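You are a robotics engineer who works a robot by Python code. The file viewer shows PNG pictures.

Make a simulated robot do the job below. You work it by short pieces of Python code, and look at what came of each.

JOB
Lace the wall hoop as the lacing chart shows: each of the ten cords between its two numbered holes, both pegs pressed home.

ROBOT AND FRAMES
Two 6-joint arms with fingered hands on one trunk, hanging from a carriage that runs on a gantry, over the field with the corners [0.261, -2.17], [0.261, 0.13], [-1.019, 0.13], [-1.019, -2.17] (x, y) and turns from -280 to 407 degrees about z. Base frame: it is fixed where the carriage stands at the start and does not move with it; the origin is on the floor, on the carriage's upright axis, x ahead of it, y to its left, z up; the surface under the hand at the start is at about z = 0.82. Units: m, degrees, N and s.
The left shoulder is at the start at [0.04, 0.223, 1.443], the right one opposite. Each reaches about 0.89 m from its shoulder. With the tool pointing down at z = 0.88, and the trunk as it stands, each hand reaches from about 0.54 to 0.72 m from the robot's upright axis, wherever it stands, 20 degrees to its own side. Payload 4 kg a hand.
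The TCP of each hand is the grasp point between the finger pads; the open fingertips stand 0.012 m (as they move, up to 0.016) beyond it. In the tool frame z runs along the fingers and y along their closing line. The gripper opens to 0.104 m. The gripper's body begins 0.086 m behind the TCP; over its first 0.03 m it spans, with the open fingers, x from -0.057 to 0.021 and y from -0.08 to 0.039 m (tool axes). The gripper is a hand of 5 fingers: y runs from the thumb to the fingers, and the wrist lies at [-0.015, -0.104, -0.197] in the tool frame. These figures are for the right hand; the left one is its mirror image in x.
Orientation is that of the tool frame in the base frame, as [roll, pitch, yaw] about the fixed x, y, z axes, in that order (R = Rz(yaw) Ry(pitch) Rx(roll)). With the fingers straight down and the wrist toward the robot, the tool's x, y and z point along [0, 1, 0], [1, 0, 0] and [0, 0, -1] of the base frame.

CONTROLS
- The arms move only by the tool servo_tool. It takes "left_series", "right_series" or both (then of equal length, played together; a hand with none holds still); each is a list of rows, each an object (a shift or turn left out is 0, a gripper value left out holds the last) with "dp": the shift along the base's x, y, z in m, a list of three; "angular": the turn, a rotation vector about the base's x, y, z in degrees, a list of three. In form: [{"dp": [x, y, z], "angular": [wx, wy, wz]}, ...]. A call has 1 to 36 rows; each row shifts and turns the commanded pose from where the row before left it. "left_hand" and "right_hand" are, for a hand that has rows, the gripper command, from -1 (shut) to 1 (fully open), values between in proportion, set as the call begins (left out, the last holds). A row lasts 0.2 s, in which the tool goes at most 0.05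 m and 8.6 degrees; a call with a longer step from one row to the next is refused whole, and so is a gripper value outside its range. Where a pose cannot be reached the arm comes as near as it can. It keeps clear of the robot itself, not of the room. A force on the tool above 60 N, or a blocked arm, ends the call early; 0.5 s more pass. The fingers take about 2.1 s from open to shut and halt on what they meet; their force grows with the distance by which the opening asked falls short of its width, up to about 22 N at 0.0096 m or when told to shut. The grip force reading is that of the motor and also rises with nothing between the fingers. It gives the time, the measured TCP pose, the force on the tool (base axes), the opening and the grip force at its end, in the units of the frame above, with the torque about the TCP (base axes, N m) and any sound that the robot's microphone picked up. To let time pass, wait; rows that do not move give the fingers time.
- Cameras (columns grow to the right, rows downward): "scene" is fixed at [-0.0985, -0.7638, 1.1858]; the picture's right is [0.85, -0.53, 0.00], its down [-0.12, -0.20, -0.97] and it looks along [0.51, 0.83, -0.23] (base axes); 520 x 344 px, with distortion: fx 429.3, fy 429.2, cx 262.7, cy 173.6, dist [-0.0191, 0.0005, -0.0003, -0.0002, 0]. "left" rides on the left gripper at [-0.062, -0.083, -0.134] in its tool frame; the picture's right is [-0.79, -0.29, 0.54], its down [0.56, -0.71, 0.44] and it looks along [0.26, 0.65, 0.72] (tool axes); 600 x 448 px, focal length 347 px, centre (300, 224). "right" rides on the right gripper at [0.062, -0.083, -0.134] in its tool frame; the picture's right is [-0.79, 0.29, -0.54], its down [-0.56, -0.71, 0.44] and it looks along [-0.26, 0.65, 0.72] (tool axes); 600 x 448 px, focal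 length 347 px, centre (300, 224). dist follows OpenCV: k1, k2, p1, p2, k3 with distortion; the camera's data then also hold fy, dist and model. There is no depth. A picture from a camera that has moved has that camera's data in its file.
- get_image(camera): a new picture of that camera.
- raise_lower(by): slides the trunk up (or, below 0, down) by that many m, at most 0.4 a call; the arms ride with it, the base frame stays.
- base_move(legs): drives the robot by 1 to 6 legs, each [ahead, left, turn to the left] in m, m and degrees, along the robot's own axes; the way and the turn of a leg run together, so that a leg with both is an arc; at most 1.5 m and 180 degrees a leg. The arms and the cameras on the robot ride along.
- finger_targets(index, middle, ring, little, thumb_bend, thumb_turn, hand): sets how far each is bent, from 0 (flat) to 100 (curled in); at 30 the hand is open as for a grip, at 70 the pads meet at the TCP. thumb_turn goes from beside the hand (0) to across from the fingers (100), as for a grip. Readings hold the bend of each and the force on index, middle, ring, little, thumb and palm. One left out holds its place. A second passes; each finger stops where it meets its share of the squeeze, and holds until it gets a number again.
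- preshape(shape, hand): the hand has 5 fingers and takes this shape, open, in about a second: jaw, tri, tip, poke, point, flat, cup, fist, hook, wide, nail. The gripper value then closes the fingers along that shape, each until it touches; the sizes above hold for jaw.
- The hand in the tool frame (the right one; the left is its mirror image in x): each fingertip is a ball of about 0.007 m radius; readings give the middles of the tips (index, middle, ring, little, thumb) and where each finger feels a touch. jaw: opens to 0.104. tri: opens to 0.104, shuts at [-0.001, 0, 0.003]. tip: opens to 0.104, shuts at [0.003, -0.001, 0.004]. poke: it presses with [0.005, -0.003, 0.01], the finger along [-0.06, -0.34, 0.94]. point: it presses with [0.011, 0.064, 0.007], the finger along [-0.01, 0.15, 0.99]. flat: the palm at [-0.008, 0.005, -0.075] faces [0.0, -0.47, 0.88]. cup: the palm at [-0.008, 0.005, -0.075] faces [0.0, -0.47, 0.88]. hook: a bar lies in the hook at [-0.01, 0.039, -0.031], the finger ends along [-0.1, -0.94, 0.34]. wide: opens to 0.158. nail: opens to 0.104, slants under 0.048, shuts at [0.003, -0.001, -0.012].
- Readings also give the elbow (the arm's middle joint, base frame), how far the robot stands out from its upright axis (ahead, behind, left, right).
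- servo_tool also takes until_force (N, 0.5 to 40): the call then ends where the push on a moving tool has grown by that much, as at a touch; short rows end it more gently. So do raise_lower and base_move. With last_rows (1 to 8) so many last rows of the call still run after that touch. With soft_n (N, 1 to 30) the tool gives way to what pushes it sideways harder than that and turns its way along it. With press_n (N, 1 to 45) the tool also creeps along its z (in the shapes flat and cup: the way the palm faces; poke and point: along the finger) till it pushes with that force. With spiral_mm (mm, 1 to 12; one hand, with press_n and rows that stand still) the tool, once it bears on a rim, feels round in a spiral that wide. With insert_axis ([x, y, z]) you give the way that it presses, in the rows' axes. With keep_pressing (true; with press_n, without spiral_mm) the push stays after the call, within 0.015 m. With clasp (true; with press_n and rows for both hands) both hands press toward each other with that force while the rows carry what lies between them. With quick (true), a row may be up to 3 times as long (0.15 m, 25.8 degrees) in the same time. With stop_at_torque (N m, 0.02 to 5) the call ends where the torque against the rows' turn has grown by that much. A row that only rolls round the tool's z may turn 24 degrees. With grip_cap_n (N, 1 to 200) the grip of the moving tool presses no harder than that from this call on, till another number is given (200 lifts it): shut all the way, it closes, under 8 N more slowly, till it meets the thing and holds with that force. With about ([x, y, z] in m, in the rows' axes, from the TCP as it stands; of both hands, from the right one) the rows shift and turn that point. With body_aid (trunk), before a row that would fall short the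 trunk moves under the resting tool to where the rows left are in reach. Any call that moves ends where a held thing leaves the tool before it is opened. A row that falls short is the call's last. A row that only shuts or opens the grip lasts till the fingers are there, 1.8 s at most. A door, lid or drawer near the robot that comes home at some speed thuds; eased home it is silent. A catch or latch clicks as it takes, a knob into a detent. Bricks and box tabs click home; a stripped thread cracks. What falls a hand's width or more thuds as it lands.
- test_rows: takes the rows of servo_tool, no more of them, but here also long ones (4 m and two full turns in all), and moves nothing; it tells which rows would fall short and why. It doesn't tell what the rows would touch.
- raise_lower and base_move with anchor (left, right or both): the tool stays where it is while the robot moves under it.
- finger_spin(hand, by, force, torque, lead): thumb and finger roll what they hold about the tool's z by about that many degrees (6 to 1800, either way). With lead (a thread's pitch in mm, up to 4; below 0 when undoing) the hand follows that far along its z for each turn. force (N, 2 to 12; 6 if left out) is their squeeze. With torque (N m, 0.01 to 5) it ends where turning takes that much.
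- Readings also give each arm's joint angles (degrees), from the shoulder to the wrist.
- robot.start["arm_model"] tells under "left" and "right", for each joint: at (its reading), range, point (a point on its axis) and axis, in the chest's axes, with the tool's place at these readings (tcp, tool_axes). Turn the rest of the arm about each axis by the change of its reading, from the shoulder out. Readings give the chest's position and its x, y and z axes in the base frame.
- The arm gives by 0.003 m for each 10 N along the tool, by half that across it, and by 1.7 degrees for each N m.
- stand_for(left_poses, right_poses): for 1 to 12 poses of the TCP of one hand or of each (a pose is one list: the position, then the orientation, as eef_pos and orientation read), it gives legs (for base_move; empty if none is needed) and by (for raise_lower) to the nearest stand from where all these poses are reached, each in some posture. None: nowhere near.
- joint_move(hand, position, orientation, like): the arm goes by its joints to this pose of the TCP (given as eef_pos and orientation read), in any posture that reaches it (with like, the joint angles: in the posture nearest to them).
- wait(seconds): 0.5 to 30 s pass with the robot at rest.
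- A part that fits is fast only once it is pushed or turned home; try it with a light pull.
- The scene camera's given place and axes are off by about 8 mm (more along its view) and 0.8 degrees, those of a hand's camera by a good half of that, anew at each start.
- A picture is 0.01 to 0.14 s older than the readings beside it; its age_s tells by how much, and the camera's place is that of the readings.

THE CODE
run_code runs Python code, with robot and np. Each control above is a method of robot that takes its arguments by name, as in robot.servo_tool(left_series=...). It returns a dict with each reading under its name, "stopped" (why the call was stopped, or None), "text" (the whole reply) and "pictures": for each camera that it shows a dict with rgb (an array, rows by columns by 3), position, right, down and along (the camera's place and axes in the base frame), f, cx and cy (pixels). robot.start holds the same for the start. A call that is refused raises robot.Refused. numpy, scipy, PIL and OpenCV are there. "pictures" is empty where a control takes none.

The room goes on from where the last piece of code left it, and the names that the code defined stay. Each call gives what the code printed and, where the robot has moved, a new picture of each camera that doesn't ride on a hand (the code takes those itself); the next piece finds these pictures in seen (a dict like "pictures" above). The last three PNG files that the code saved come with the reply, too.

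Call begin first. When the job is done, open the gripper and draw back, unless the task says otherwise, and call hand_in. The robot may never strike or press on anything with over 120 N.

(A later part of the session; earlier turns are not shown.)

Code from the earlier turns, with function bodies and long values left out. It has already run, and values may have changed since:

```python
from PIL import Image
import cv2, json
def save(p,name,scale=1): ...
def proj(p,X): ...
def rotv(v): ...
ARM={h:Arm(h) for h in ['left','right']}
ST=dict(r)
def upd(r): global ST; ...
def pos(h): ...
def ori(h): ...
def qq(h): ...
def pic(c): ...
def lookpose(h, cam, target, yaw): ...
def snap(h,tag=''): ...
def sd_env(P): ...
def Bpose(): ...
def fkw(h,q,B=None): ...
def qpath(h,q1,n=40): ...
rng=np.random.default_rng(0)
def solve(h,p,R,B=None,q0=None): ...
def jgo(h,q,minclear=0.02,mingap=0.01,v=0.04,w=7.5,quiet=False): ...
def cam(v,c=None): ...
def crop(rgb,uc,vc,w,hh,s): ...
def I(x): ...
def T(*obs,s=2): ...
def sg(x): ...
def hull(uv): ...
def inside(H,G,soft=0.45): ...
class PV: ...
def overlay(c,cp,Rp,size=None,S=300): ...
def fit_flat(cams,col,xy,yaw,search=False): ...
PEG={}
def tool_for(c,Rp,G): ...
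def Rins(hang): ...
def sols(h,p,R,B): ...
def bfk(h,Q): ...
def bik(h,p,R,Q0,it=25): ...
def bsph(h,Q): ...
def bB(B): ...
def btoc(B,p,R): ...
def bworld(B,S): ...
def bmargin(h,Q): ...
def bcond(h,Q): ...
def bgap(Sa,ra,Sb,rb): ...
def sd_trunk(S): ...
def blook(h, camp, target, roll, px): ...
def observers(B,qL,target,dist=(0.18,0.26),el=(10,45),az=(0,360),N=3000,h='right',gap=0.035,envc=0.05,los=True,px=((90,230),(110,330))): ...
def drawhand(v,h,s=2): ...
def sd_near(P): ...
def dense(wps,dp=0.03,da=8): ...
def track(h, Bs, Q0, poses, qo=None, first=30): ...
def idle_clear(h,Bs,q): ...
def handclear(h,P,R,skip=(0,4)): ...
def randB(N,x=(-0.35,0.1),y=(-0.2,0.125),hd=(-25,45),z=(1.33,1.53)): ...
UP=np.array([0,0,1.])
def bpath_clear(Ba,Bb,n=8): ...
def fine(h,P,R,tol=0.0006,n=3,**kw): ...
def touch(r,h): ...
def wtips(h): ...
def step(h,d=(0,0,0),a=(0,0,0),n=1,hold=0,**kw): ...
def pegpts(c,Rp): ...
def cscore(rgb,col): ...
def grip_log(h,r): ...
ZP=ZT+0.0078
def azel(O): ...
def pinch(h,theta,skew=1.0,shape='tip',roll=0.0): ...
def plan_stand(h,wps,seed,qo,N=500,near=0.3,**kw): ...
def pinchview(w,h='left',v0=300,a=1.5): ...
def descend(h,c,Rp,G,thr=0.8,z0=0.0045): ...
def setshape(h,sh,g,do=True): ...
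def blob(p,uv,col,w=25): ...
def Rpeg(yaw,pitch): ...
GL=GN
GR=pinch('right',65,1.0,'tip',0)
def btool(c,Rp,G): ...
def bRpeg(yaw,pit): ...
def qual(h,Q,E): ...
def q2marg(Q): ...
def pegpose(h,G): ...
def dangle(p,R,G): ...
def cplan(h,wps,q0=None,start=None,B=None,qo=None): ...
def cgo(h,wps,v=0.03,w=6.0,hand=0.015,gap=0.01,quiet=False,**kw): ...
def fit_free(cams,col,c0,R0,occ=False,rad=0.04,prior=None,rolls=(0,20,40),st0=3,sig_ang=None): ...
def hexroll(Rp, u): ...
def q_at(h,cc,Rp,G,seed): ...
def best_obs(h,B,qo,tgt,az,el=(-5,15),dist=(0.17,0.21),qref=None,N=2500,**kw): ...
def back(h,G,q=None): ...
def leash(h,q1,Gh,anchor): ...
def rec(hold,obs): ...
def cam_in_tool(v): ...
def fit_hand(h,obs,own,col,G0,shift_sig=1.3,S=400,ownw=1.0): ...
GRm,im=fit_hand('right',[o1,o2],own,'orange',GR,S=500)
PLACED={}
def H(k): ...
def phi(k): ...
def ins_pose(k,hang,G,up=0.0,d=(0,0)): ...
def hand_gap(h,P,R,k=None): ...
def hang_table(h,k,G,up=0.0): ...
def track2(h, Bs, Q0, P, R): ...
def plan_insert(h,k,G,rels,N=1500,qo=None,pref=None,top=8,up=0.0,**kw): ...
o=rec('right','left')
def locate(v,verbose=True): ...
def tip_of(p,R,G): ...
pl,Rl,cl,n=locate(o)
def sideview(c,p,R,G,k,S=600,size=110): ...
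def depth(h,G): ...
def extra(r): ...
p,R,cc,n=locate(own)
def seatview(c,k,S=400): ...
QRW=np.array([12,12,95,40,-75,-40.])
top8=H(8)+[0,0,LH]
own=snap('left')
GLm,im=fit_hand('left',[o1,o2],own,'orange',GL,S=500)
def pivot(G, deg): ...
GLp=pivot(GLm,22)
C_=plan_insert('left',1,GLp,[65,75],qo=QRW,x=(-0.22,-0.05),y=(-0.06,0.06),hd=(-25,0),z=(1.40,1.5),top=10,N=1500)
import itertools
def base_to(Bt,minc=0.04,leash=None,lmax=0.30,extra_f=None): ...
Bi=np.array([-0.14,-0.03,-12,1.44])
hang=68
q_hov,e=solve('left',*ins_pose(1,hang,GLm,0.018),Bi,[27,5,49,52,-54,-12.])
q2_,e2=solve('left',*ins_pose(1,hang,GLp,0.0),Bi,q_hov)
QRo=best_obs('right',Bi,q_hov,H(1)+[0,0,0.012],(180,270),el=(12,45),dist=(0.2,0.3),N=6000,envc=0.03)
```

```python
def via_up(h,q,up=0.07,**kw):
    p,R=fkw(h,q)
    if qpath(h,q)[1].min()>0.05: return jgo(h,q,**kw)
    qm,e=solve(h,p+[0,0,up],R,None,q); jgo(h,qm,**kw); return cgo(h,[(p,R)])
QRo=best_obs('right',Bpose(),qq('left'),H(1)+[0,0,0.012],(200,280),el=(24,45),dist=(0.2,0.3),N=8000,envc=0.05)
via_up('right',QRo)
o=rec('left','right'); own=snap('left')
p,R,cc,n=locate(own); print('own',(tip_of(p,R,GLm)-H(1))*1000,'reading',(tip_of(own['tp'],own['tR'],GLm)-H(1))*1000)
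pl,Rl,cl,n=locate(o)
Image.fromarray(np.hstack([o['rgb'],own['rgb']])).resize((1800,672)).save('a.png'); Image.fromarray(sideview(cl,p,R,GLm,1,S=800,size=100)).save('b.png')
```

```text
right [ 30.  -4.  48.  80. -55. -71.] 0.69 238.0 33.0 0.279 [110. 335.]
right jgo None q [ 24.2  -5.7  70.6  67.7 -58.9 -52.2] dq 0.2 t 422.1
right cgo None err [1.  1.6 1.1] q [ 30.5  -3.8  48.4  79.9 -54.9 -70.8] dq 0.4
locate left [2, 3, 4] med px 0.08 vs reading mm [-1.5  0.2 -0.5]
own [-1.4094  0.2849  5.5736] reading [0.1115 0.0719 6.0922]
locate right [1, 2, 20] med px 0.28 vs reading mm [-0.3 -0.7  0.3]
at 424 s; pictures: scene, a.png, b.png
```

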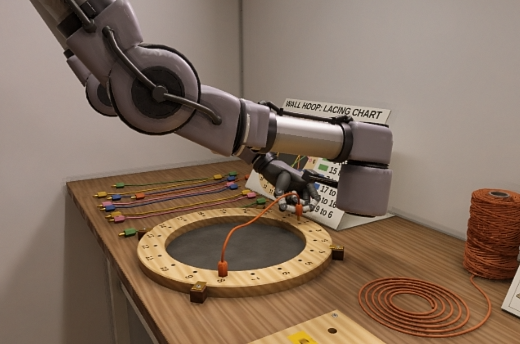

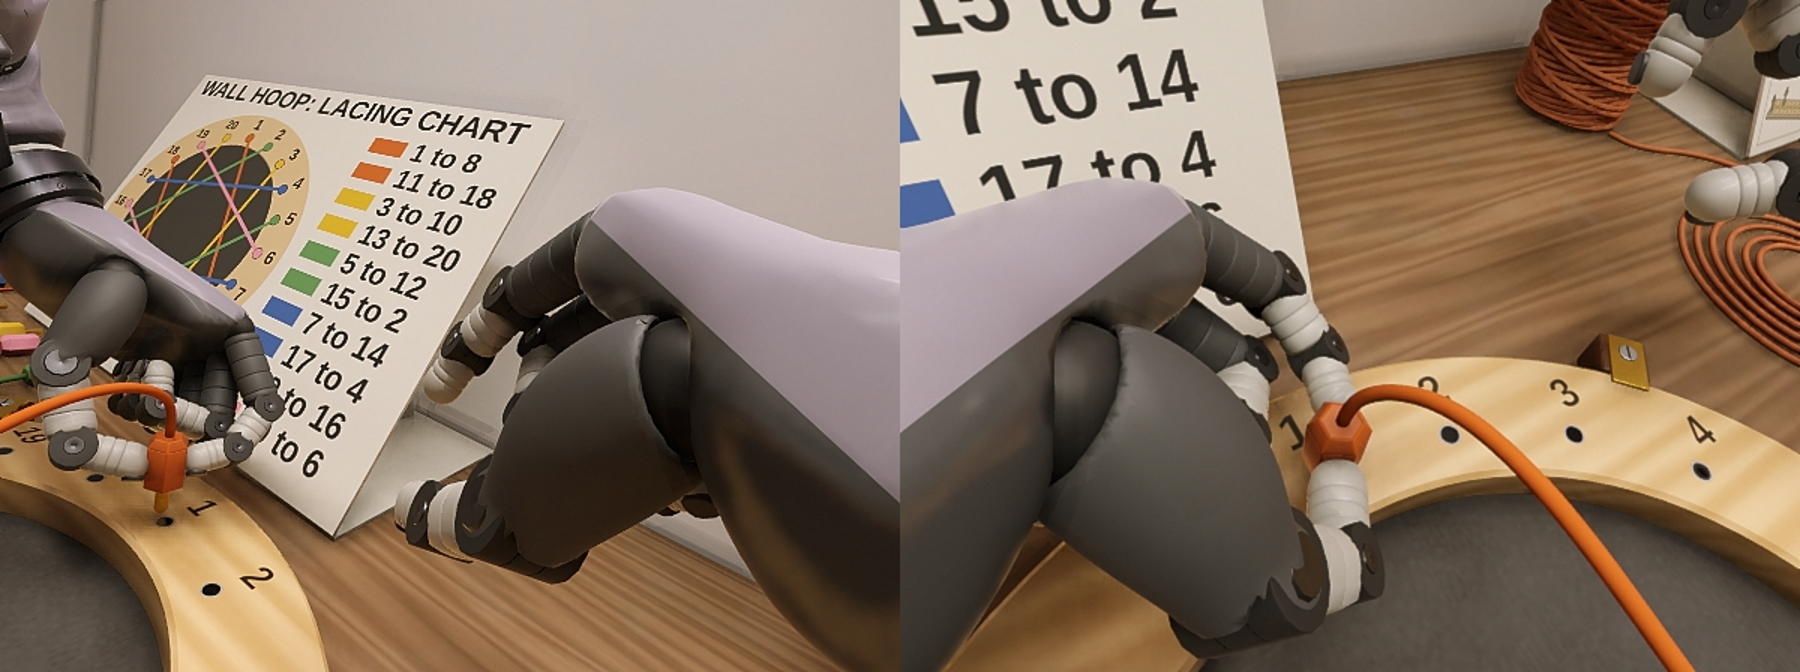

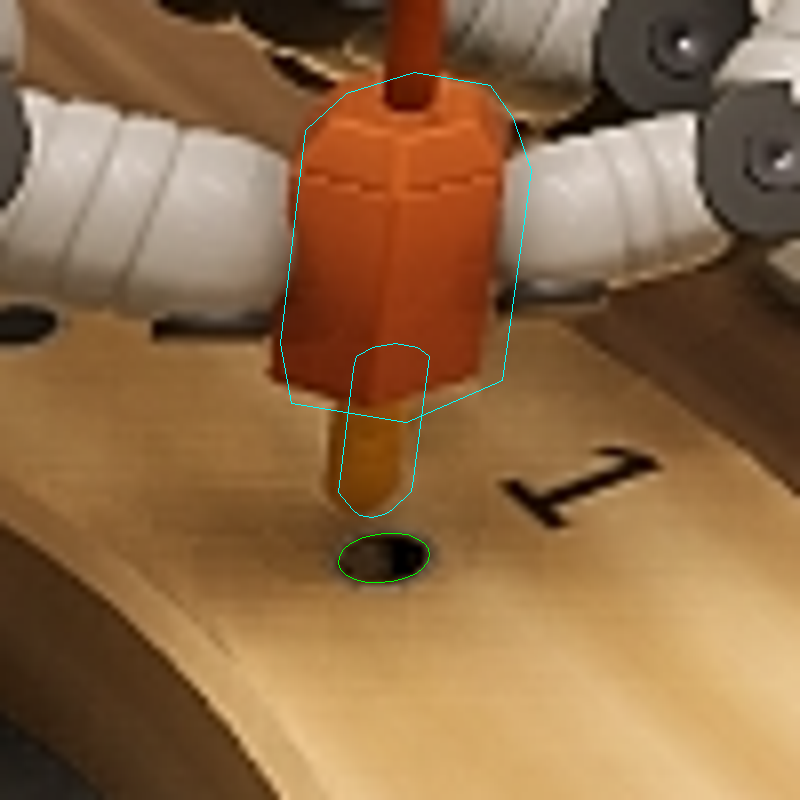

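```python
def debias(h,G): return G[0]+G[1][:,1]*(0.0009 if h=='left' else -0.0009),G[1]
GLm=debias('left',GLm)
e=tip_of(p,R,GLm)-H(1); print(e*1000)
step('left',[-e[0],-e[1],-0.003],hold=2); own=snap('left'); p,R,cc,n=locate(own); e=tip_of(p,R,GLm)-H(1); print(e*1000)
sv=lambda o,k,S=330: sideview(dict(cl,rgb=pic(o)['rgb']),None,None,None,k,S=S,size=82)
out=[sv('right',1)]
if np.linalg.norm(e[:2])>0.0005: step('left',[-e[0],-e[1],0],hold=1)
for k in range(4):
    r=step('left',[0,0,-0.0018],hold=2); print(round(depth('left',GLm),1),r['left_mean force'],r['left_finger forces'],r['left_grip_width'],extra(r))
    out.append(sv('right',1))
    if np.linalg.norm(r['left_mean force'])>2.5: break
Image.fromarray(np.hstack(out)).save('a.png')
```

```text
[-2.2451  0.619   5.5729]
locate left [2, 3, 4] med px 0.08 vs reading mm [-0.7  1.2 -0.4]
[0.128  0.2983 2.1479]
-0.3 [-0.56, 0.01, 0.05] [5.4, 0.0, 0.0, 0.0, 5.4, 0.1] 0.01 {}
0.4 [0.26, -0.2, -0.18] [5.5, 0.0, 0.1, 0.0, 5.5, 0.0] 0.01 {}
3.6 [-0.39, 0.33, 0.14] [5.3, 0.0, 0.0, 0.0, 5.7, 0.0] 0.01 {}
4.6 [-0.59, 0.0, 0.52] [5.4, 0.0, 0.0, 0.0, 5.9, 0.0] 0.01 {}
at 428 s; pictures: scene, a.png
```

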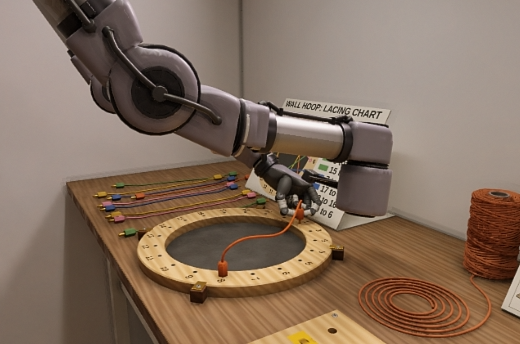

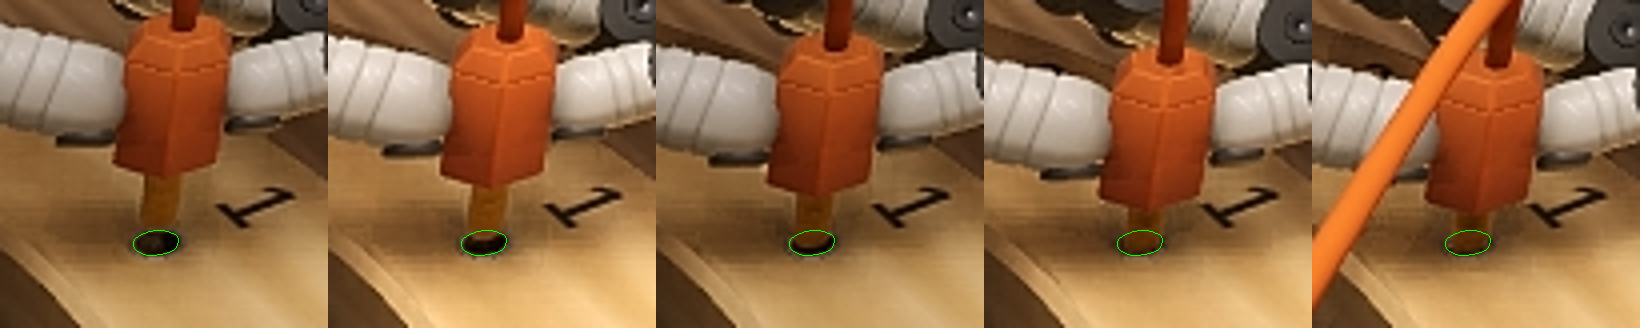

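```python
def gmid(h):
    t=np.array(ST[h+'_fingertips']); return (t[0]*0.55+t[4]*0.45)
out=[]; ax=(ori('left')@GLm[1])[:,1]; gm=gmid('left'); print(gm,GLm[0])
step('left',hold=1,left_hand=-1,grip_cap_n=6)
for k in range(4):
    r=step('left',[0,0,-0.0005],-5.5*ax,n=2,hold=2,about=(ori('left')@gm).tolist())
    print(((pos('left')+ori('left')@gm-H(1))*1000).round(1),r['left_mean force'],r['left_finger forces'],r['left_grip_width'],extra(r))
    out.append(sv('right',1))
    if np.linalg.norm(r['left_mean force'])>4: break
Image.fromarray(np.hstack(out)).save('a.png')
```

```text
[-0.0039 -0.0011 -0.0126] [-0.0033 -0.0024 -0.0113]
[ 2.8 -0.4 22.9] [0.1, -0.2, 1.03] [4.0, 0.0, 0.0, 0.1, 3.9, 0.0] 0.0109 {}
[ 3.1 -0.3 20.7] [0.72, -0.26, 1.67] [4.3, 0.1, 0.0, 0.1, 3.9, 0.0] 0.0113 {}
[ 1.1 -1.  21.7] [0.46, -0.64, 0.35] [4.5, 0.0, 0.0, 0.0, 3.6, 0.0] 0.0114 {}
[ 1.6  1.  21.7] [0.14, -0.58, 0.8] [3.9, 0.0, 0.0, 0.0, 3.1, 0.0] 0.0107 {}
at 434 s; pictures: scene, a.png
```

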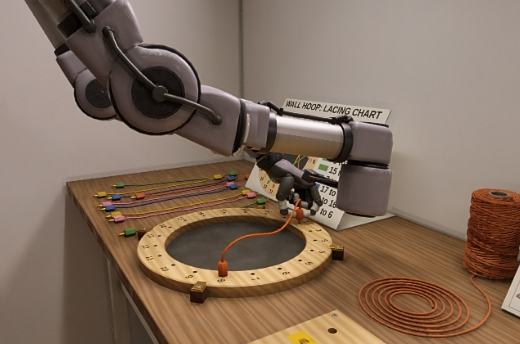

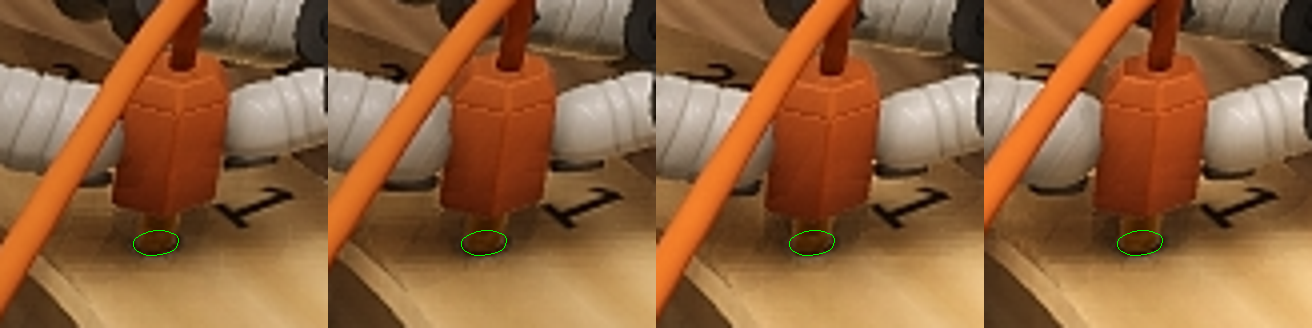

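```python
r=step('left',hold=5,left_hand=-1,grip_cap_n=22); grip_log('left',r); out=[sv('right',1)]
for k in range(9):
    r=step('left',[0,0,-0.0014],hold=2); gz=(pos('left')+ori('left')@gm-H(1))*1000
    print(gz.round(1),r['left_mean force'],r['left_finger forces'],r['left_grip_width'],extra(r))
    if k%2: out.append(sv('right',1))
    if r.get('heard') or np.linalg.norm(r['left_mean force'])>12 or gz[2]<10: break
out.append(sv('right',1)); Image.fromarray(np.hstack(out)).save('a.png')
```

```text
t 435.3 w 0.0106 gf 9.8 ff [9.6, 0.0, 0.1, 0.0, 8.5, 0.1] F [0.74, -0.62, 0.65] [-0.0068  0.0111 -0.012 ] [-0.0001 -0.0146 -0.0132] ['left_touch: [[-0.0032, 0.0062, -0.0082], -, -, -, [-0.0021, -0.0087, -0.0113]]'] None
[ 2.1 -0.2 21.5] [0.82, -0.95, 2.5] [18.4, 0.1, 0.1, 0.0, 17.6, 0.1] 0.0097 {}
[ 1.7  0.2 19.3] [1.62, -1.15, 1.69] [19.8, 0.0, 0.0, 0.1, 18.4, 0.0] 0.0097 {}
[ 1.5 -0.1 18.8] [1.31, -0.66, 3.55] [19.9, 0.0, 0.0, 0.0, 18.8, 0.0] 0.0097 {}
[ 1.8  0.4 17.2] [0.49, -1.24, 4.35] [19.9, 0.0, 0.0, 0.0, 19.4, 0.0] 0.0097 {}
[ 1.9  0.7 16.1] [-1.04, -0.63, 7.03] [20.2, 0.0, 0.0, 0.0, 21.2, 0.1] 0.0098 {}
[ 2.4  0.4 15.2] [-2.44, -0.9, 8.87] [20.5, 0.1, 0.1, 0.1, 22.7, 0.0] 0.0102 {}
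[ 3.7 -0.7 15.9] [-3.18, -0.58, 11.4] [20.7, 0.0, 0.1, 0.0, 23.9, 0.0] 0.0109 {}
[ 3.6 -0.8 15.8] [-2.56, -0.29, 11.96] [21.4, 0.1, 0.0, 0.1, 24.0, 0.0] 0.011 {}
at 441 s; pictures: scene, a.png
```

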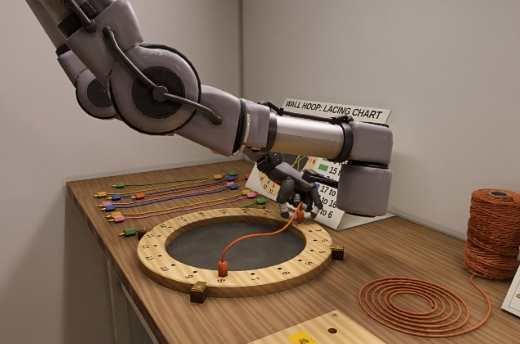

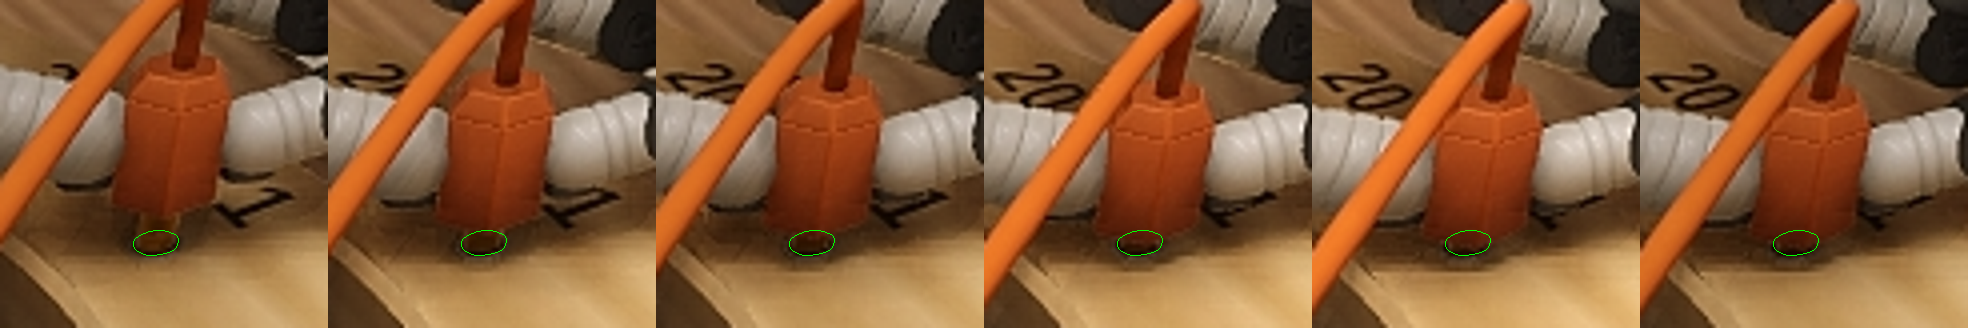

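```python
out=[]
F=np.array(r['left_mean force'])
for k in range(8):
    lat=np.clip(F[:2]*0.0004,-0.0012,0.0012); dz=-0.0008 if F[2]<10 else 0
    r=step('left',[lat[0],lat[1],dz],hold=3); gz=(pos('left')+ori('left')@gm-H(1))*1000; F=np.array(r['left_mean force'])
    print(gz.round(1),F,r['left_finger forces'],r['left_grip_width'],extra(r))
    if k%2: out.append(sv('right',1))
    if r.get('heard') or gz[2]<10: break
out.append(sv('right',1)); Image.fromarray(np.hstack(out)).save('a.png')
```

```text
[ 3.6 -0.8 15.7] [-2.47 -0.78 11.33] [21.3, 0.1, 0.1, 0.0, 23.9, 0.0] 0.011 {}
[ 3.4 -0.8 15.7] [0.21 0.1  9.59] [22.4, 0.0, 0.0, 0.0, 22.2, 0.0] 0.0109 {}
[ 2.9 -0.7 14.9] [ 0.57 -0.14 10.61] [22.7, 0.1, 0.1, 0.0, 22.6, 0.0] 0.0109 {}
[ 2.  -0.8 13. ] [ 0.98 -0.34  8.94] [22.9, 0.0, 0.0, 0.1, 20.5, 0.0] 0.0105 {}
[ 3.1 -1.2 12.4] [ 1.25 -0.69  6.15] [22.1, 0.0, 0.0, 0.1, 20.9, 0.0] 0.0104 {'heard': 'snap'}
at 446 s; pictures: scene, a.png
```

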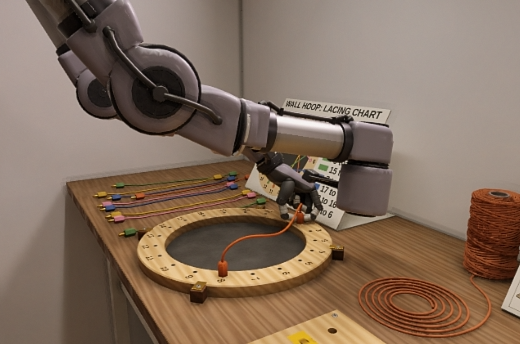

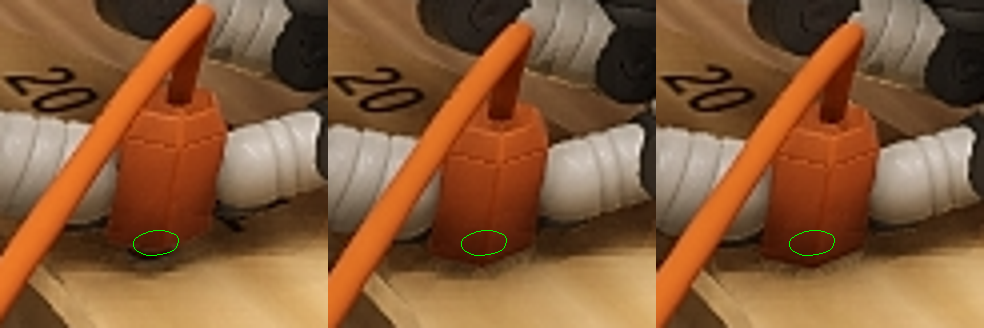

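```python
r=step('left',[0,0,-0.0012],hold=2); print(r['left_mean force'],extra(r))
r=step('left',[0,0,0.002],hold=1); r=step('left',hold=4,left_hand=-0.5); print(extra(r),r['left_finger forces'])
hv=Rins(hang)[:,2]
r=step('left',0.012*hv+[0,0,0.015],n=4,until_force=3); r=step('left',0.025*hv+[0,0,0.045],n=5,until_force=3); print(r['stopped'],r['left_contact_force']); PLACED[1]='orange'
v=snap('right'); own=snap('left'); p,R,cc,n=locate(own)
Image.fromarray(np.hstack([seatview(dict(cl,rgb=v['rgb']),1,448),seatview(cc,1,448),own['rgb']])).save('a.png')
```

```text
[0.5, -0.52, 7.03] {}
{} [0.1, 0.0, 0.1, 0.1, 0.0, 0.0]
None [0.2, 0.0, 0.4]
locate left [3] med px 0.03 vs reading mm [-0.   0.5 -0.1]
at 454 s; pictures: scene, a.png
```

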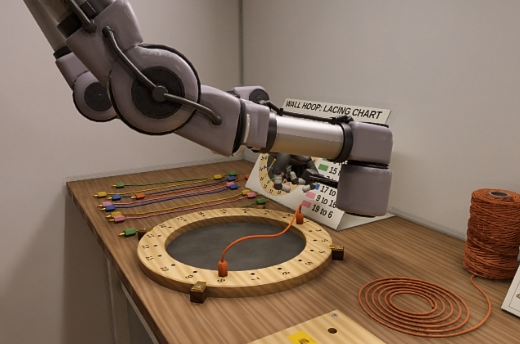

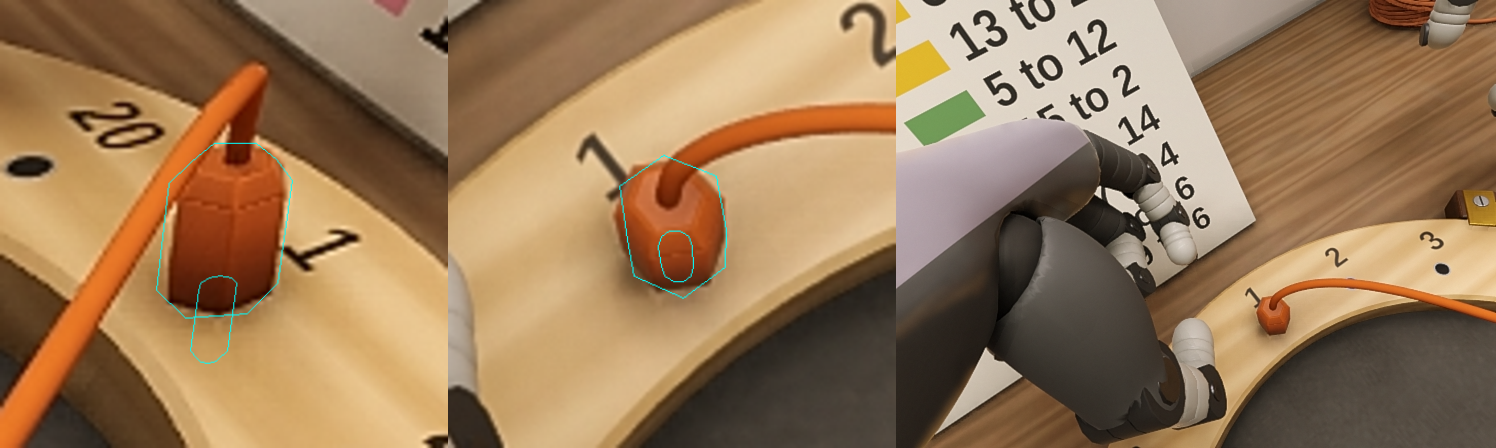

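```python
step('right',[-0.02,-0.03,0.08],n=4); jgo('right',QRW)
step('left',[-0.06,0.05,0.08],n=4)
QLW=np.array([12,12,95,40,-75,-40.])
jgo('left',QLW); base_to([-0.2,-0.05,0,1.52])
def look(h,camp,tgt,yaw):
    P,R=lookpose(h,np.array(camp,float),tgt,yaw); q,e=solve(h,P,R,None,[10,10,100,40,-90,30.])
    if e>1e-3: raise RuntimeError('no ik')
    jgo(h,q); upd(robot.wait(seconds=0.5)); return snap(h)
v=look('left',[0.24,0.15,1.22],[0.28,0.11,0.82],0); save(v,'a.png',2)
```

```text
right jgo None q [ 11.9  12.4  95.   40.7 -74.7 -40.2] dq 0.7 t 458.2
left jgo None q [ 12.2  11.8  94.5  40.  -75.1 -40.5] dq 0.5 t 461.2
base [-0.199 -0.049 -0.046  1.521] clear 0.052
left jgo None q [   4.7    2.   107.3   22.9 -100.4   40.9] dq 0.2 t 468.2
at 469 s; pictures: scene, a.png
```

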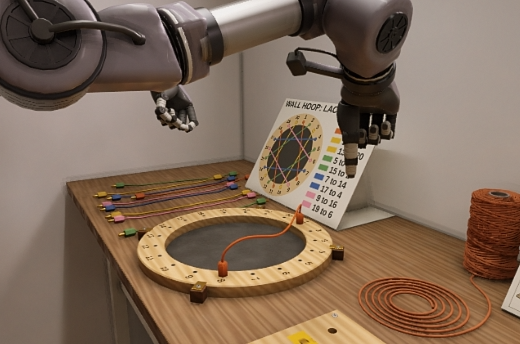

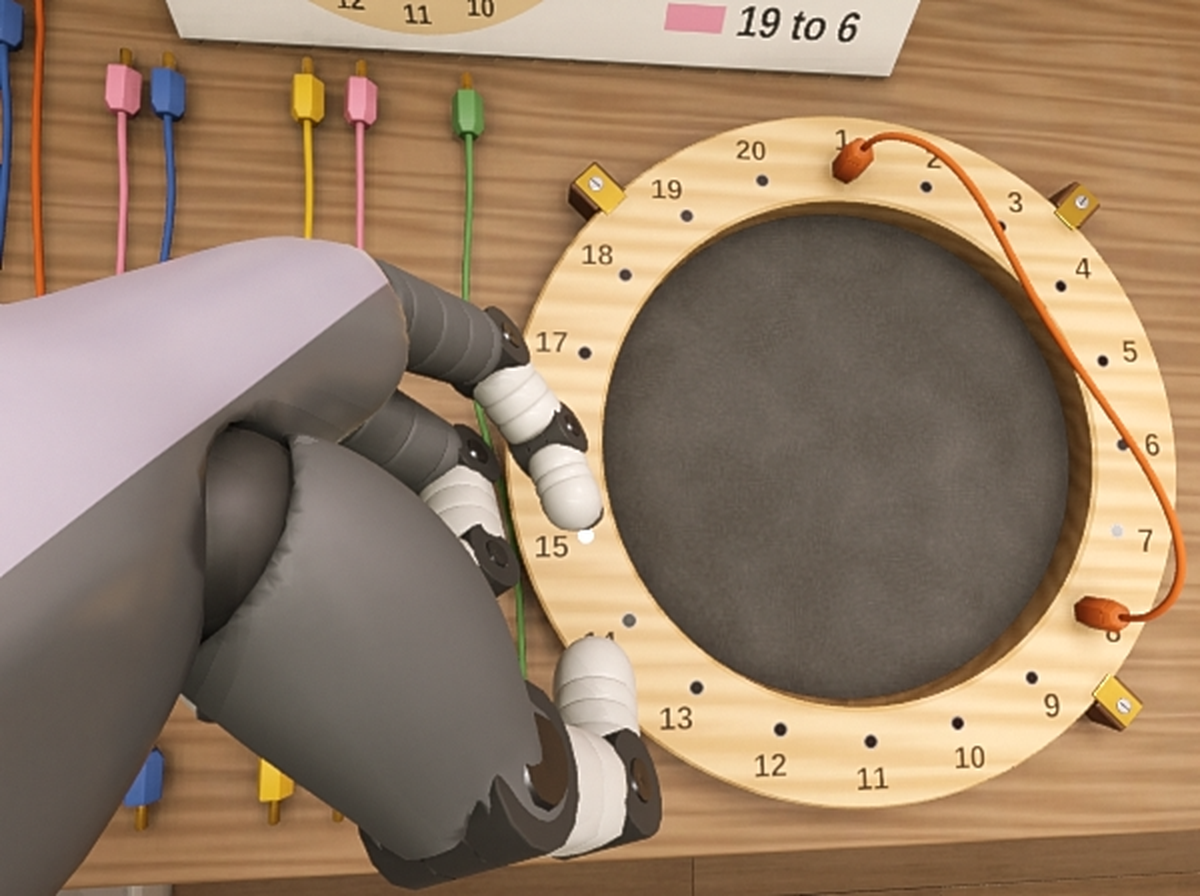

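```python
jgo('left',QLW)
v2=look('right',[0.26,-0.20,1.20],[0.27,-0.2,0.82],0)
c=cam(v2); im=np.array(Image.fromarray(v2['rgb']).resize((1200,896),Image.LANCZOS))
cv2.line(im,I(2*proj(c,H(1)+[0,0,0.035])),I(2*proj(c,H(8)+[0,0,0.035])),(0,255,0),1); Image.fromarray(im).save('a.png')
jgo('right',QRW)
```

```text
left jgo None q [ 11.8  12.2  95.4  40.3 -75.2 -39.9] dq 0.4 t 471.5
right jgo None q [   8.4   -7.8   99.5    7.3 -101.4   36.9] dq 0.3 t 474.1
right jgo None q [ 12.   12.2  95.2  40.4 -75.1 -40.1] dq 0.4 t 477.6
at 478 s; pictures: scene, a.png
```

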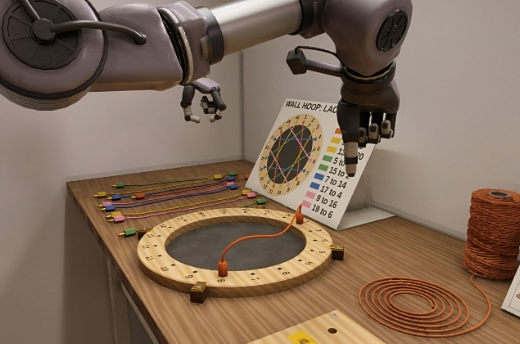

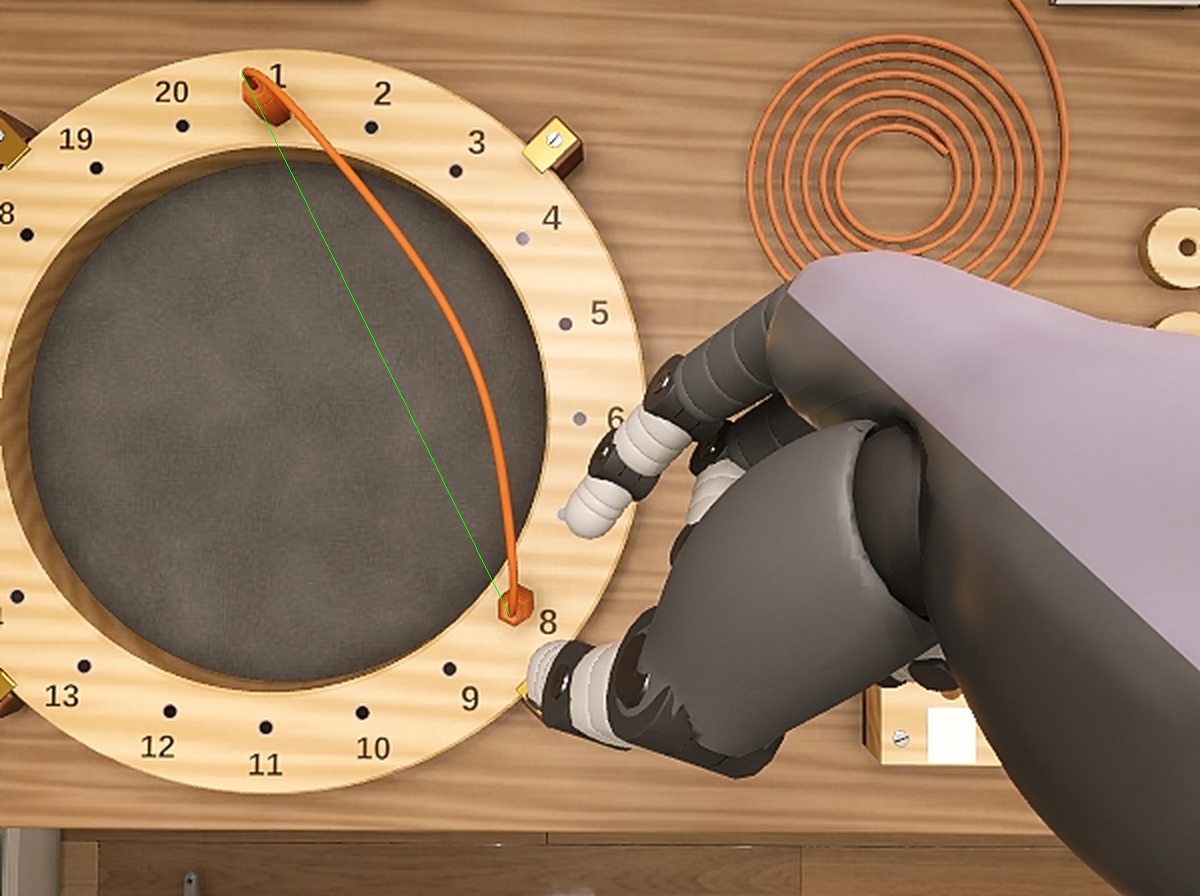

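```python
def qual(h,Q,E):
    s=np.minimum.reduce([bmargin(h,Q)/18,bcond(h,Q)/0.055,q2marg(Q)/10]); s[E>4e-4]=-9; return s
N=9000
sx=rng.uniform(0.45,0.68,N); sy=rng.uniform(-0.1,0.06,N); sz=rng.uniform(-0.27,-0.10,N); yaw=rng.uniform(-40,70,N); pit=rng.uniform(10,100,N); hg=rng.uniform(-85,-20,N)
cL=np.c_[sx,sy,sz]; RL=bRpeg(yaw,pit); QL,EL=bik('left',*btool(cL,RL,GL),np.tile([35,0,90,50,-90,-50.],(N,1)))
cN=cL-0.03*np.c_[np.cos(np.radians(yaw)),np.sin(np.radians(yaw)),0*yaw]-np.c_[0*yaw,0*yaw,0.34-0.05*np.sin(np.radians(pit))]
QR,ER=bik('right',*btool(cN,bRpeg(hg,np.full(N,90.)),GR),np.tile([10,10,80,30,-60,0.],(N,1)))
sL,sR=qual('left',QL,EL),qual('right',QR,ER); sc=np.minimum(sL,sR); De=yaw-hg
for d0 in range(0,140,20):
    m=np.where((De>=d0)&(De<d0+20))[0]; i=m[np.argmax(sc[m])]
    print(d0,cL[i].round(3),yaw[i].round(),pit[i].round(),hg[i].round(),sL[i].round(2),sR[i].round(2),QL[i].round(),QR[i].round())
setshape('right','tip',0,do=False)
P0=dict(PLACED); PLACED.update({2:'x',20:'x'})
def pegs_table(h,k,Gs):
    for rel in range(-120,135,15):
        print(rel,int(1000*min(hand_gap(h,*ins_pose(k,phi(k)+rel,G,up),k)[1] for G,up in Gs)),end='; ')
    print()
for nb in ({2:1},{20:1}):
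    PLACED.clear(); PLACED.update(nb); print('neighbour',nb); print('L',end=' '); pegs_table('left',1,[(GLm,0.009),(GLp,0)]); print('R',end=' '); pegs_table('right',1,[(GRm,0)])
PLACED.clear(); PLACED.update(P0)
```

```text
0 [ 0.652 -0.013 -0.154] -18.0 52.0 -32.0 0.35 0.45 [  82.  -17.   28.   35. -102.  -72.] [ 55. -13.  28.  30. -71. -34.]
20 [ 0.678  0.004 -0.145] -24.0 25.0 -48.0 0.46 0.44 [  65.  -15.   63.   37. -102.  -86.] [ 52. -15.  30.  23. -60. -18.]
40 [ 0.624 -0.008 -0.214] 3.0 73.0 -40.0 0.42 0.54 [  75.  -16.   30.   35. -103.  -48.] [ 40. -13.  46.  25. -69. -27.]
60 [ 0.647 -0.039 -0.106] 44.0 97.0 -24.0 0.54 0.83 [  72.  -13.   51.   45. -101.    8.] [ 55.  -8.  40.  33. -87. -37.]
80 [ 0.673 -0.003 -0.117] 48.0 96.0 -42.0 0.74 0.64 [ 73. -10.  46.  45. -98.   6.] [ 52. -11.  43.  26. -76. -21.]
100 [ 0.673  0.028 -0.134] 63.0 93.0 -43.0 0.73 0.53 [ 61. -10.  69.  35. -99.  18.] [ 56. -13.  32.  26. -67. -21.]
120 [ 0.641 -0.003 -0.122] 66.0 98.0 -58.0 0.5 0.42 [  55.  -14.   80.   33. -101.   27.] [ 37. -15.  67.  15. -77.  -4.]
neighbour {2: 1}
L -120 -3; -105 -11; -90 -5; -75 -12; -60 -7; -45 -1; -30 -6; -15 -6; 0 0; 15 10; 30 18; 45 25; 60 30; 75 34; 90 33; 105 29; 120 20; 
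R -120 -14; -105 -10; -90 -4; -75 -4; -60 5; -45 6; -30 3; -15 3; 0 8; 15 14; 30 21; 45 25; 60 29; 75 34; 90 34; 105 30; 120 26; 
neighbour {20: 1}
L -120 24; -105 29; -90 33; -75 34; -60 30; -45 22; -30 12; -15 3; 0 -3; 15 -4; 30 0; 45 4; 60 7; 75 -1; 90 -11; 105 -4; 120 -11; 
R -120 24; -105 28; -90 33; -75 34; -60 31; -45 27; -30 23; -15 17; 0 11; 15 7; 30 3; 45 2; 60 -4; 75 -11; 90 -12; 105 -4; 120 -4;
at 478 s; pictures: none, as the robot has not moved
```

```python
GL=pinch('left',52,0.7,'nail',1.0); GV=pinch('left',25,0.7,'nail',1.0)
ST_C=np.array([0.66,0.005,-0.125]); ST_YAW,ST_PIT=55,92; HG=-43
QLH,e=ARM['left'].ik(*tool_for(ST_C,Rpeg(ST_YAW,ST_PIT),GL),[65,-10,60,40,-98,12.]); print(QLH,e)
B_ST=np.array([-0.33,-0.03,0,1.53]); ZTOP=1.53
QRP=np.array([0,15,125,30,-60,-20.])   # right arm parked, folded up
def lift_wps(c,yaw,B):
    a=np.array([np.cos(np.radians(yaw)),np.sin(np.radians(yaw)),0]); top=c-0.13*a
    w=[tool_for(np.r_[c[:2]-0.02*a[:2],ZP+0.19],Rpeg(yaw,0),GL),tool_for(np.r_[c[:2]-0.08*a[:2],1.10],Rpeg(yaw+8,35),GL),tool_for(np.r_[top[:2],1.17],Rpeg(yaw+15,55),GL),tool_for(np.r_[top[:2],1.25],Rpeg(yaw+22,70),GL)]
    return w
def plan_pick(c,yaw,extra_wps=(),N=900):
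    Rp=rotv([0,0,yaw]); a=Rp[:,0]
    wps=[tool_for(c+0.10*UP-0.04*a,Rp,GV),tool_for(c+0.045*UP,Rp,GV),tool_for(c+0.03*UP,Rp,GL),tool_for(c,Rp,GL),tool_for(c+0.06*UP,Rp,GL)]
    Bs=randB(N,x=(-0.3,0.08),y=(-0.05,0.125),hd=(-20,35),z=(1.38,1.47))
    ps=dense(wps,0.05,15); sc,Qs=track2('left',Bs,np.tile([10,15,75,60,-55,-100.],(N,1)),[np.tile(p,(N,1)) for p,R in ps],[np.tile(R,(N,1,1)) for p,R in ps])
    sc=np.minimum(sc,idle_clear('right',Bs,QRP)/0.06)
    B2=Bs.copy(); B2[:,3]=ZTOP; ps=dense(lift_wps(c,yaw,None),0.05,15)
    sc2,Q2=track2('left',B2,Qs[-1],[np.tile(p,(N,1)) for p,R in ps],[np.tile(R,(N,1,1)) for p,R in ps])
    s=np.minimum(sc,sc2); i=np.argmax(s); print('pick stand',Bs[i].round(3),sc[i].round(2),sc2[i].round(2),Qs[0][i].round(),Qs[-1][i].round(),Q2[-1][i].round(),'hand',[handclear('left',*w,skip=(0,1,4,5)) for w in wps[1:4]])
    return Bs[i],Qs[0][i],wps
xy,yaw=PEG['orange2F']; Bp,q0,wps=plan_pick(np.r_[xy,ZP],yaw)
print(fkw('right',QRP)[0],qpath('right',QRP)[1:])
```

```text
[  63.7554  -11.6317   65.0579   36.6857 -101.1917   13.0999] 6.136775814611311e-06
pick stand [0.066 0.024 4.774 1.389] 0.98 1.02 [  7.  33.  93.  71. -72. -92.] [   5.   31.   81.   90.  -50. -130.] [ 14.  54. 110.  95. -97. -27.] hand [(np.float64(0.0237), 2), (np.float64(0.0233), 2), (np.float64(0.0118), 18)]
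[ 0.3264 -0.3051  1.1974] (array([0.2457, 0.1342]), np.float64(0.37346989284652743))
at 478 s; pictures: none, as the robot has not moved
```

```python
def approach_pick(name,plan=None):
    col=name[:-2]; xy,yaw=PEG[name]; c=np.r_[xy,ZP]
    Bp,q0,wps=plan or plan_pick(c,yaw)
    if np.abs(qq('right')-QRP).max()>3: jgo('right',QRP,quiet=True)
    if ST['left_shape']!='nail': setshape('left','nail',-0.48)
    else: step('left',hold=3,left_hand=-0.48)
    # left arm to a high version of the first pose, then the base, then down
    qh,e=solve('left',wps[0][0]+[-0.03,0,0.07],wps[0][1],Bp,q0)
    jgo('left',qh,quiet=True); base_to(Bp); cgo('left',wps[:2],quiet=True); upd(robot.wait(seconds=0.5))
    v1=snap('left'); xy,yaw,sc=fit_flat([cam(v1)],col,xy,yaw); print(name,xy,round(yaw,1),round(sc,1),'moved mm',((xy-PEG[name][0])*1000).round(1))
    PEG[name]=(xy,yaw); return v1,overlay(cam(v1),np.r_[xy,ZP],rotv([0,0,yaw]),S=448)
def finish_pick(name):
    xy,yaw=PEG[name]; c=np.r_[xy,ZP]; Rp=rotv([0,0,yaw])
    cgo('left',[tool_for(c+0.028*UP,Rp,GL)],hand=0.008,quiet=True)
    r=descend('left',c,Rp,GL); t=wtips('left'); out=[pinchview(snap('left'),v0=290,a=2)]
    if t[:,2].max()>0.8318 or t[0,2]>0.8295: raise RuntimeError('tips too high')
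    r=step('left',[0,0,0.0004],hold=1); r=step('left',hold=2,left_hand=-1,grip_cap_n=5); out.append(pinchview(snap('left'),v0=290,a=2))
    for dz in (0.004,0.008,0.012): r=step('left',[0,0,dz],n=2,hold=1)
    grip_log('left',r); out.append(pinchview(snap('left'),v0=290,a=2))
    return np.hstack(out)
v1,im=approach_pick('orange2F',(Bp,q0,wps)); Image.fromarray(np.hstack([v1['rgb'],im])).save('a.png')
```

```text
base [0.065 0.026 4.738 1.391] clear 0.066
orange2F [0.5738 0.4299] 4.5 6.7 moved mm [ 1.4 -0.2]
at 489 s; pictures: scene, a.png
```

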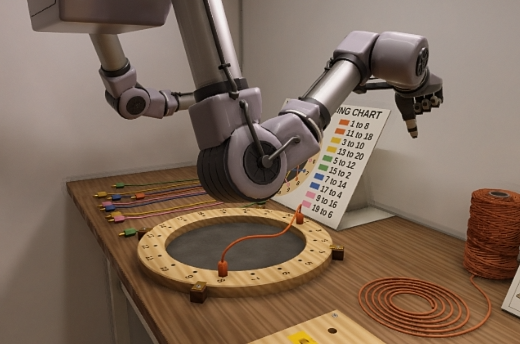

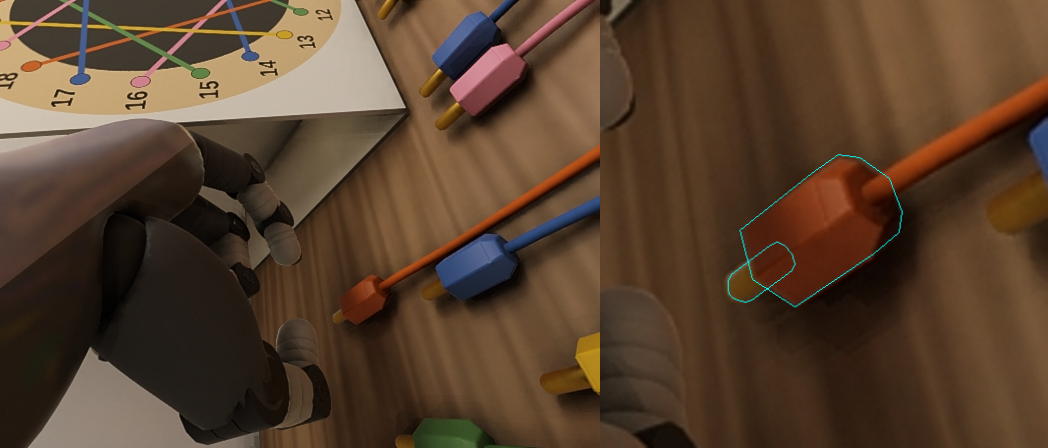

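```python
im=finish_pick('orange2F'); Image.fromarray(im).save('a.png'); save(snap('left'),'b.png',1.2)
```

```text
down [[0.5751, 0.4093, 0.827], [0.5717, 0.4509, 0.8286]] [2.3, 0.0, 0.0, 0.0, 0.1, 0.0] ['left_touch: [[-0.0107, 0.0149, -0.0051], -, -, -, -]']
t 500.8 w 0.0119 gf 3.4 ff [2.3, 0.0, 0.1, 0.1, 2.2, 0.1] F [0.1, 0.6, -0.4] [-0.0066  0.0111 -0.0121] [ 0.     -0.0156 -0.0136] ['left_touch: [[-0.0051, 0.0059, -0.0131], -, -, -, [-0.0016, -0.0095, -0.0125]]'] None
at 501 s; pictures: scene, a.png, b.png
```

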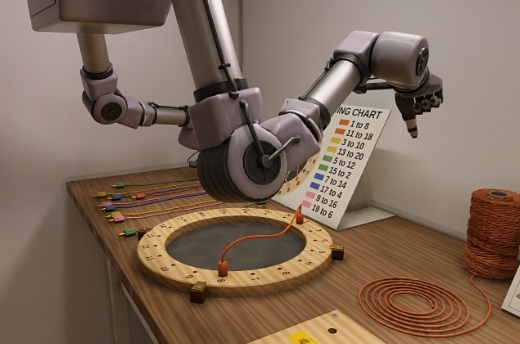

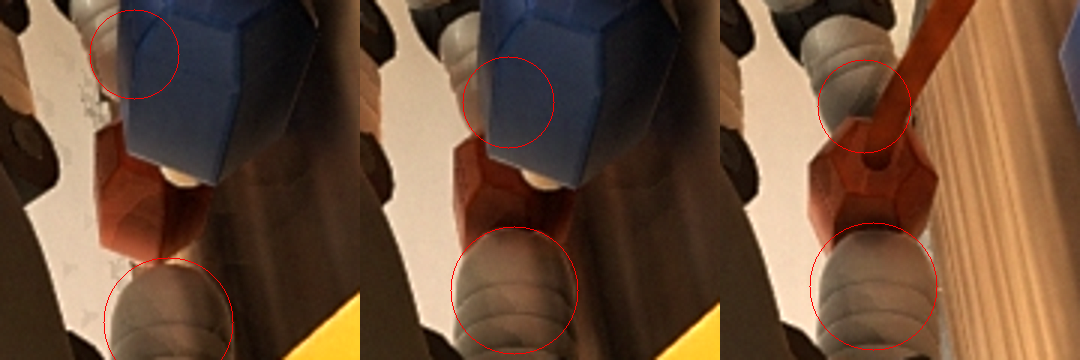

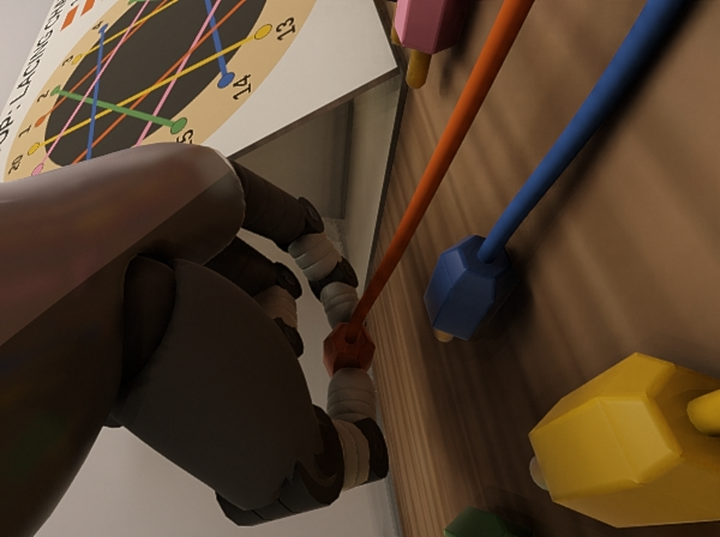

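```python
def dangle(p,R,G):
    c=p+R@G[0]; Rp=R@G[1]; a=Rp[:,0]; s=max(0,-a[2]); d=-(a+Rp[:,2]*s); d[2]=0; d/=np.linalg.norm(d)
    return c+0.03*d-[0,0,0.347-0.05*s]
def lift(name):
    xy,yaw=PEG[name]; c=np.r_[xy,ZP]
    step('left',[0,0,0.03],n=3,left_hand=-1,grip_cap_n=20)
    upd(robot.raise_lower(by=float(ZTOP-Bpose()[3])))
    w=lift_wps(c,yaw,None); cgo('left',w[:2],v=0.015,w=4,quiet=True); cgo('left',w[2:],v=0.006,w=2,quiet=True); grip_log('left',ST)
def to_station():
    nclear=lambda B: sd_env(dangle(*fkw('left',qq('left'),B),GL)-[0,0,0.025])+0.01
    B=Bpose(); Bm=np.array([min(B[0],-0.17),-0.03,0,ZTOP]); base_to(Bm,extra_f=nclear)
    P,R=fkw('left',QLH); ps,Q,info=cplan('left',[(P,R)]); m=min(sd_env(dangle(p,R_,GL)-[0,0,0.025]) for p,R_ in ps); print(info,round(m,3))
    if m<0.03: raise RuntimeError('hanging peg too low')
    cgo('left',[(P,R)],v=0.015,w=4); base_to(B_ST); grip_log('left',ST)
lift('orange2F'); s=pic('scene'); save(s,'a.png',1.5)
```

```text
t 515.5 w 0.0109 gf 8.8 ff [7.6, 0.0, 0.0, 0.0, 7.7, 0.0] F [0.4, -0.7, -0.2] [-0.0066  0.0102 -0.012 ] [ 0.     -0.0147 -0.0126] ['left_touch: [[-0.0042, 0.0064, -0.0101], -, -, -, [-0.002, -0.0103, -0.012]]'] None
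at 516 s; pictures: scene, a.png
```

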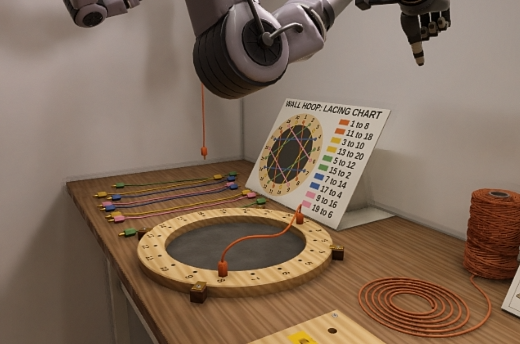

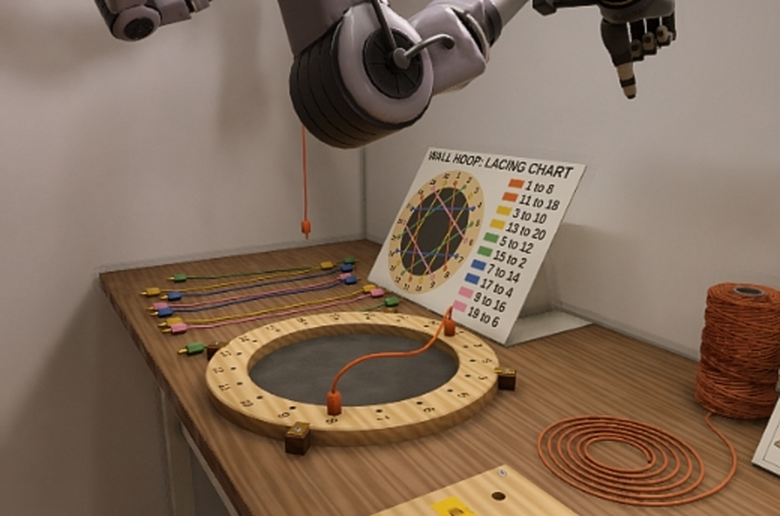

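```python
to_station()
def view_hanging(col):
    if ST['right_shape']!='tip': setshape('right','tip',-0.2)
    else: step('right',hold=2,right_hand=-0.2)
    cN=dangle(pos('left'),ori('left'),GL)+DN
    P1,R1=tool_for(cN+[-0.04,-0.09,0.02],Rins(HG-25),GR); q,e=solve('right',P1,R1,None,[35,-5,70,20,-75,-10.])
    jgo('right',q,quiet=True); upd(robot.wait(seconds=3)); va=snap('right')
    im=va['rgb'].copy(); cv2.circle(im,I(proj(cam(va),cN)),25,(0,255,0),1)
    return cN,va,im
DN=np.zeros(3)
cN,va,im=view_hanging('orange'); print(cN); Image.fromarray(np.hstack([im,snap('left')['rgb']])).save('a.png')
```

```text
base [-0.173 -0.031 -0.132  1.529] clear 0.067
{'e': 0.0156, 'jump': 2.2, 'mg': 0.0, 'cd': 0.071, 'q2': 11.4, 'arm': 0.179, 'hand': 0.14, 'gap': 0.283} 0.105
Traceback (most recent call last):
  File "code86", line 2, in <module>
    to_station()
    ~~~~~~~~~~^^
  File "code85", line 15, in to_station
    cgo('left',[(P,R)],v=0.015,w=4); base_to(B_ST); grip_log('left',ST)
    ~~~^^^^^^^^^^^^^^^^^^^^^^^^^^^^
  File "code54", line 12, in cgo
    if info['e']>0.001 or info['jump']>15 or info['arm']<0.025 or info['hand']<hand or info['gap']<gap: raise RuntimeError(f'cgo {info} {Q[-1]}')
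                                                                                                        ^^^^^^^^^^^^^^^^^^^^^^^^^^^^^^^^^^^^^^^^^
RuntimeError: cgo {'e': 0.0156, 'jump': 2.2, 'mg': 0.0, 'cd': 0.071, 'q2': 11.4, 'arm': 0.179, 'hand': 0.14, 'gap': 0.283} [  63.7502  -11.6302   65.0611   36.7007 -101.1823   13.1041]
at 519 s; pictures: scene
```

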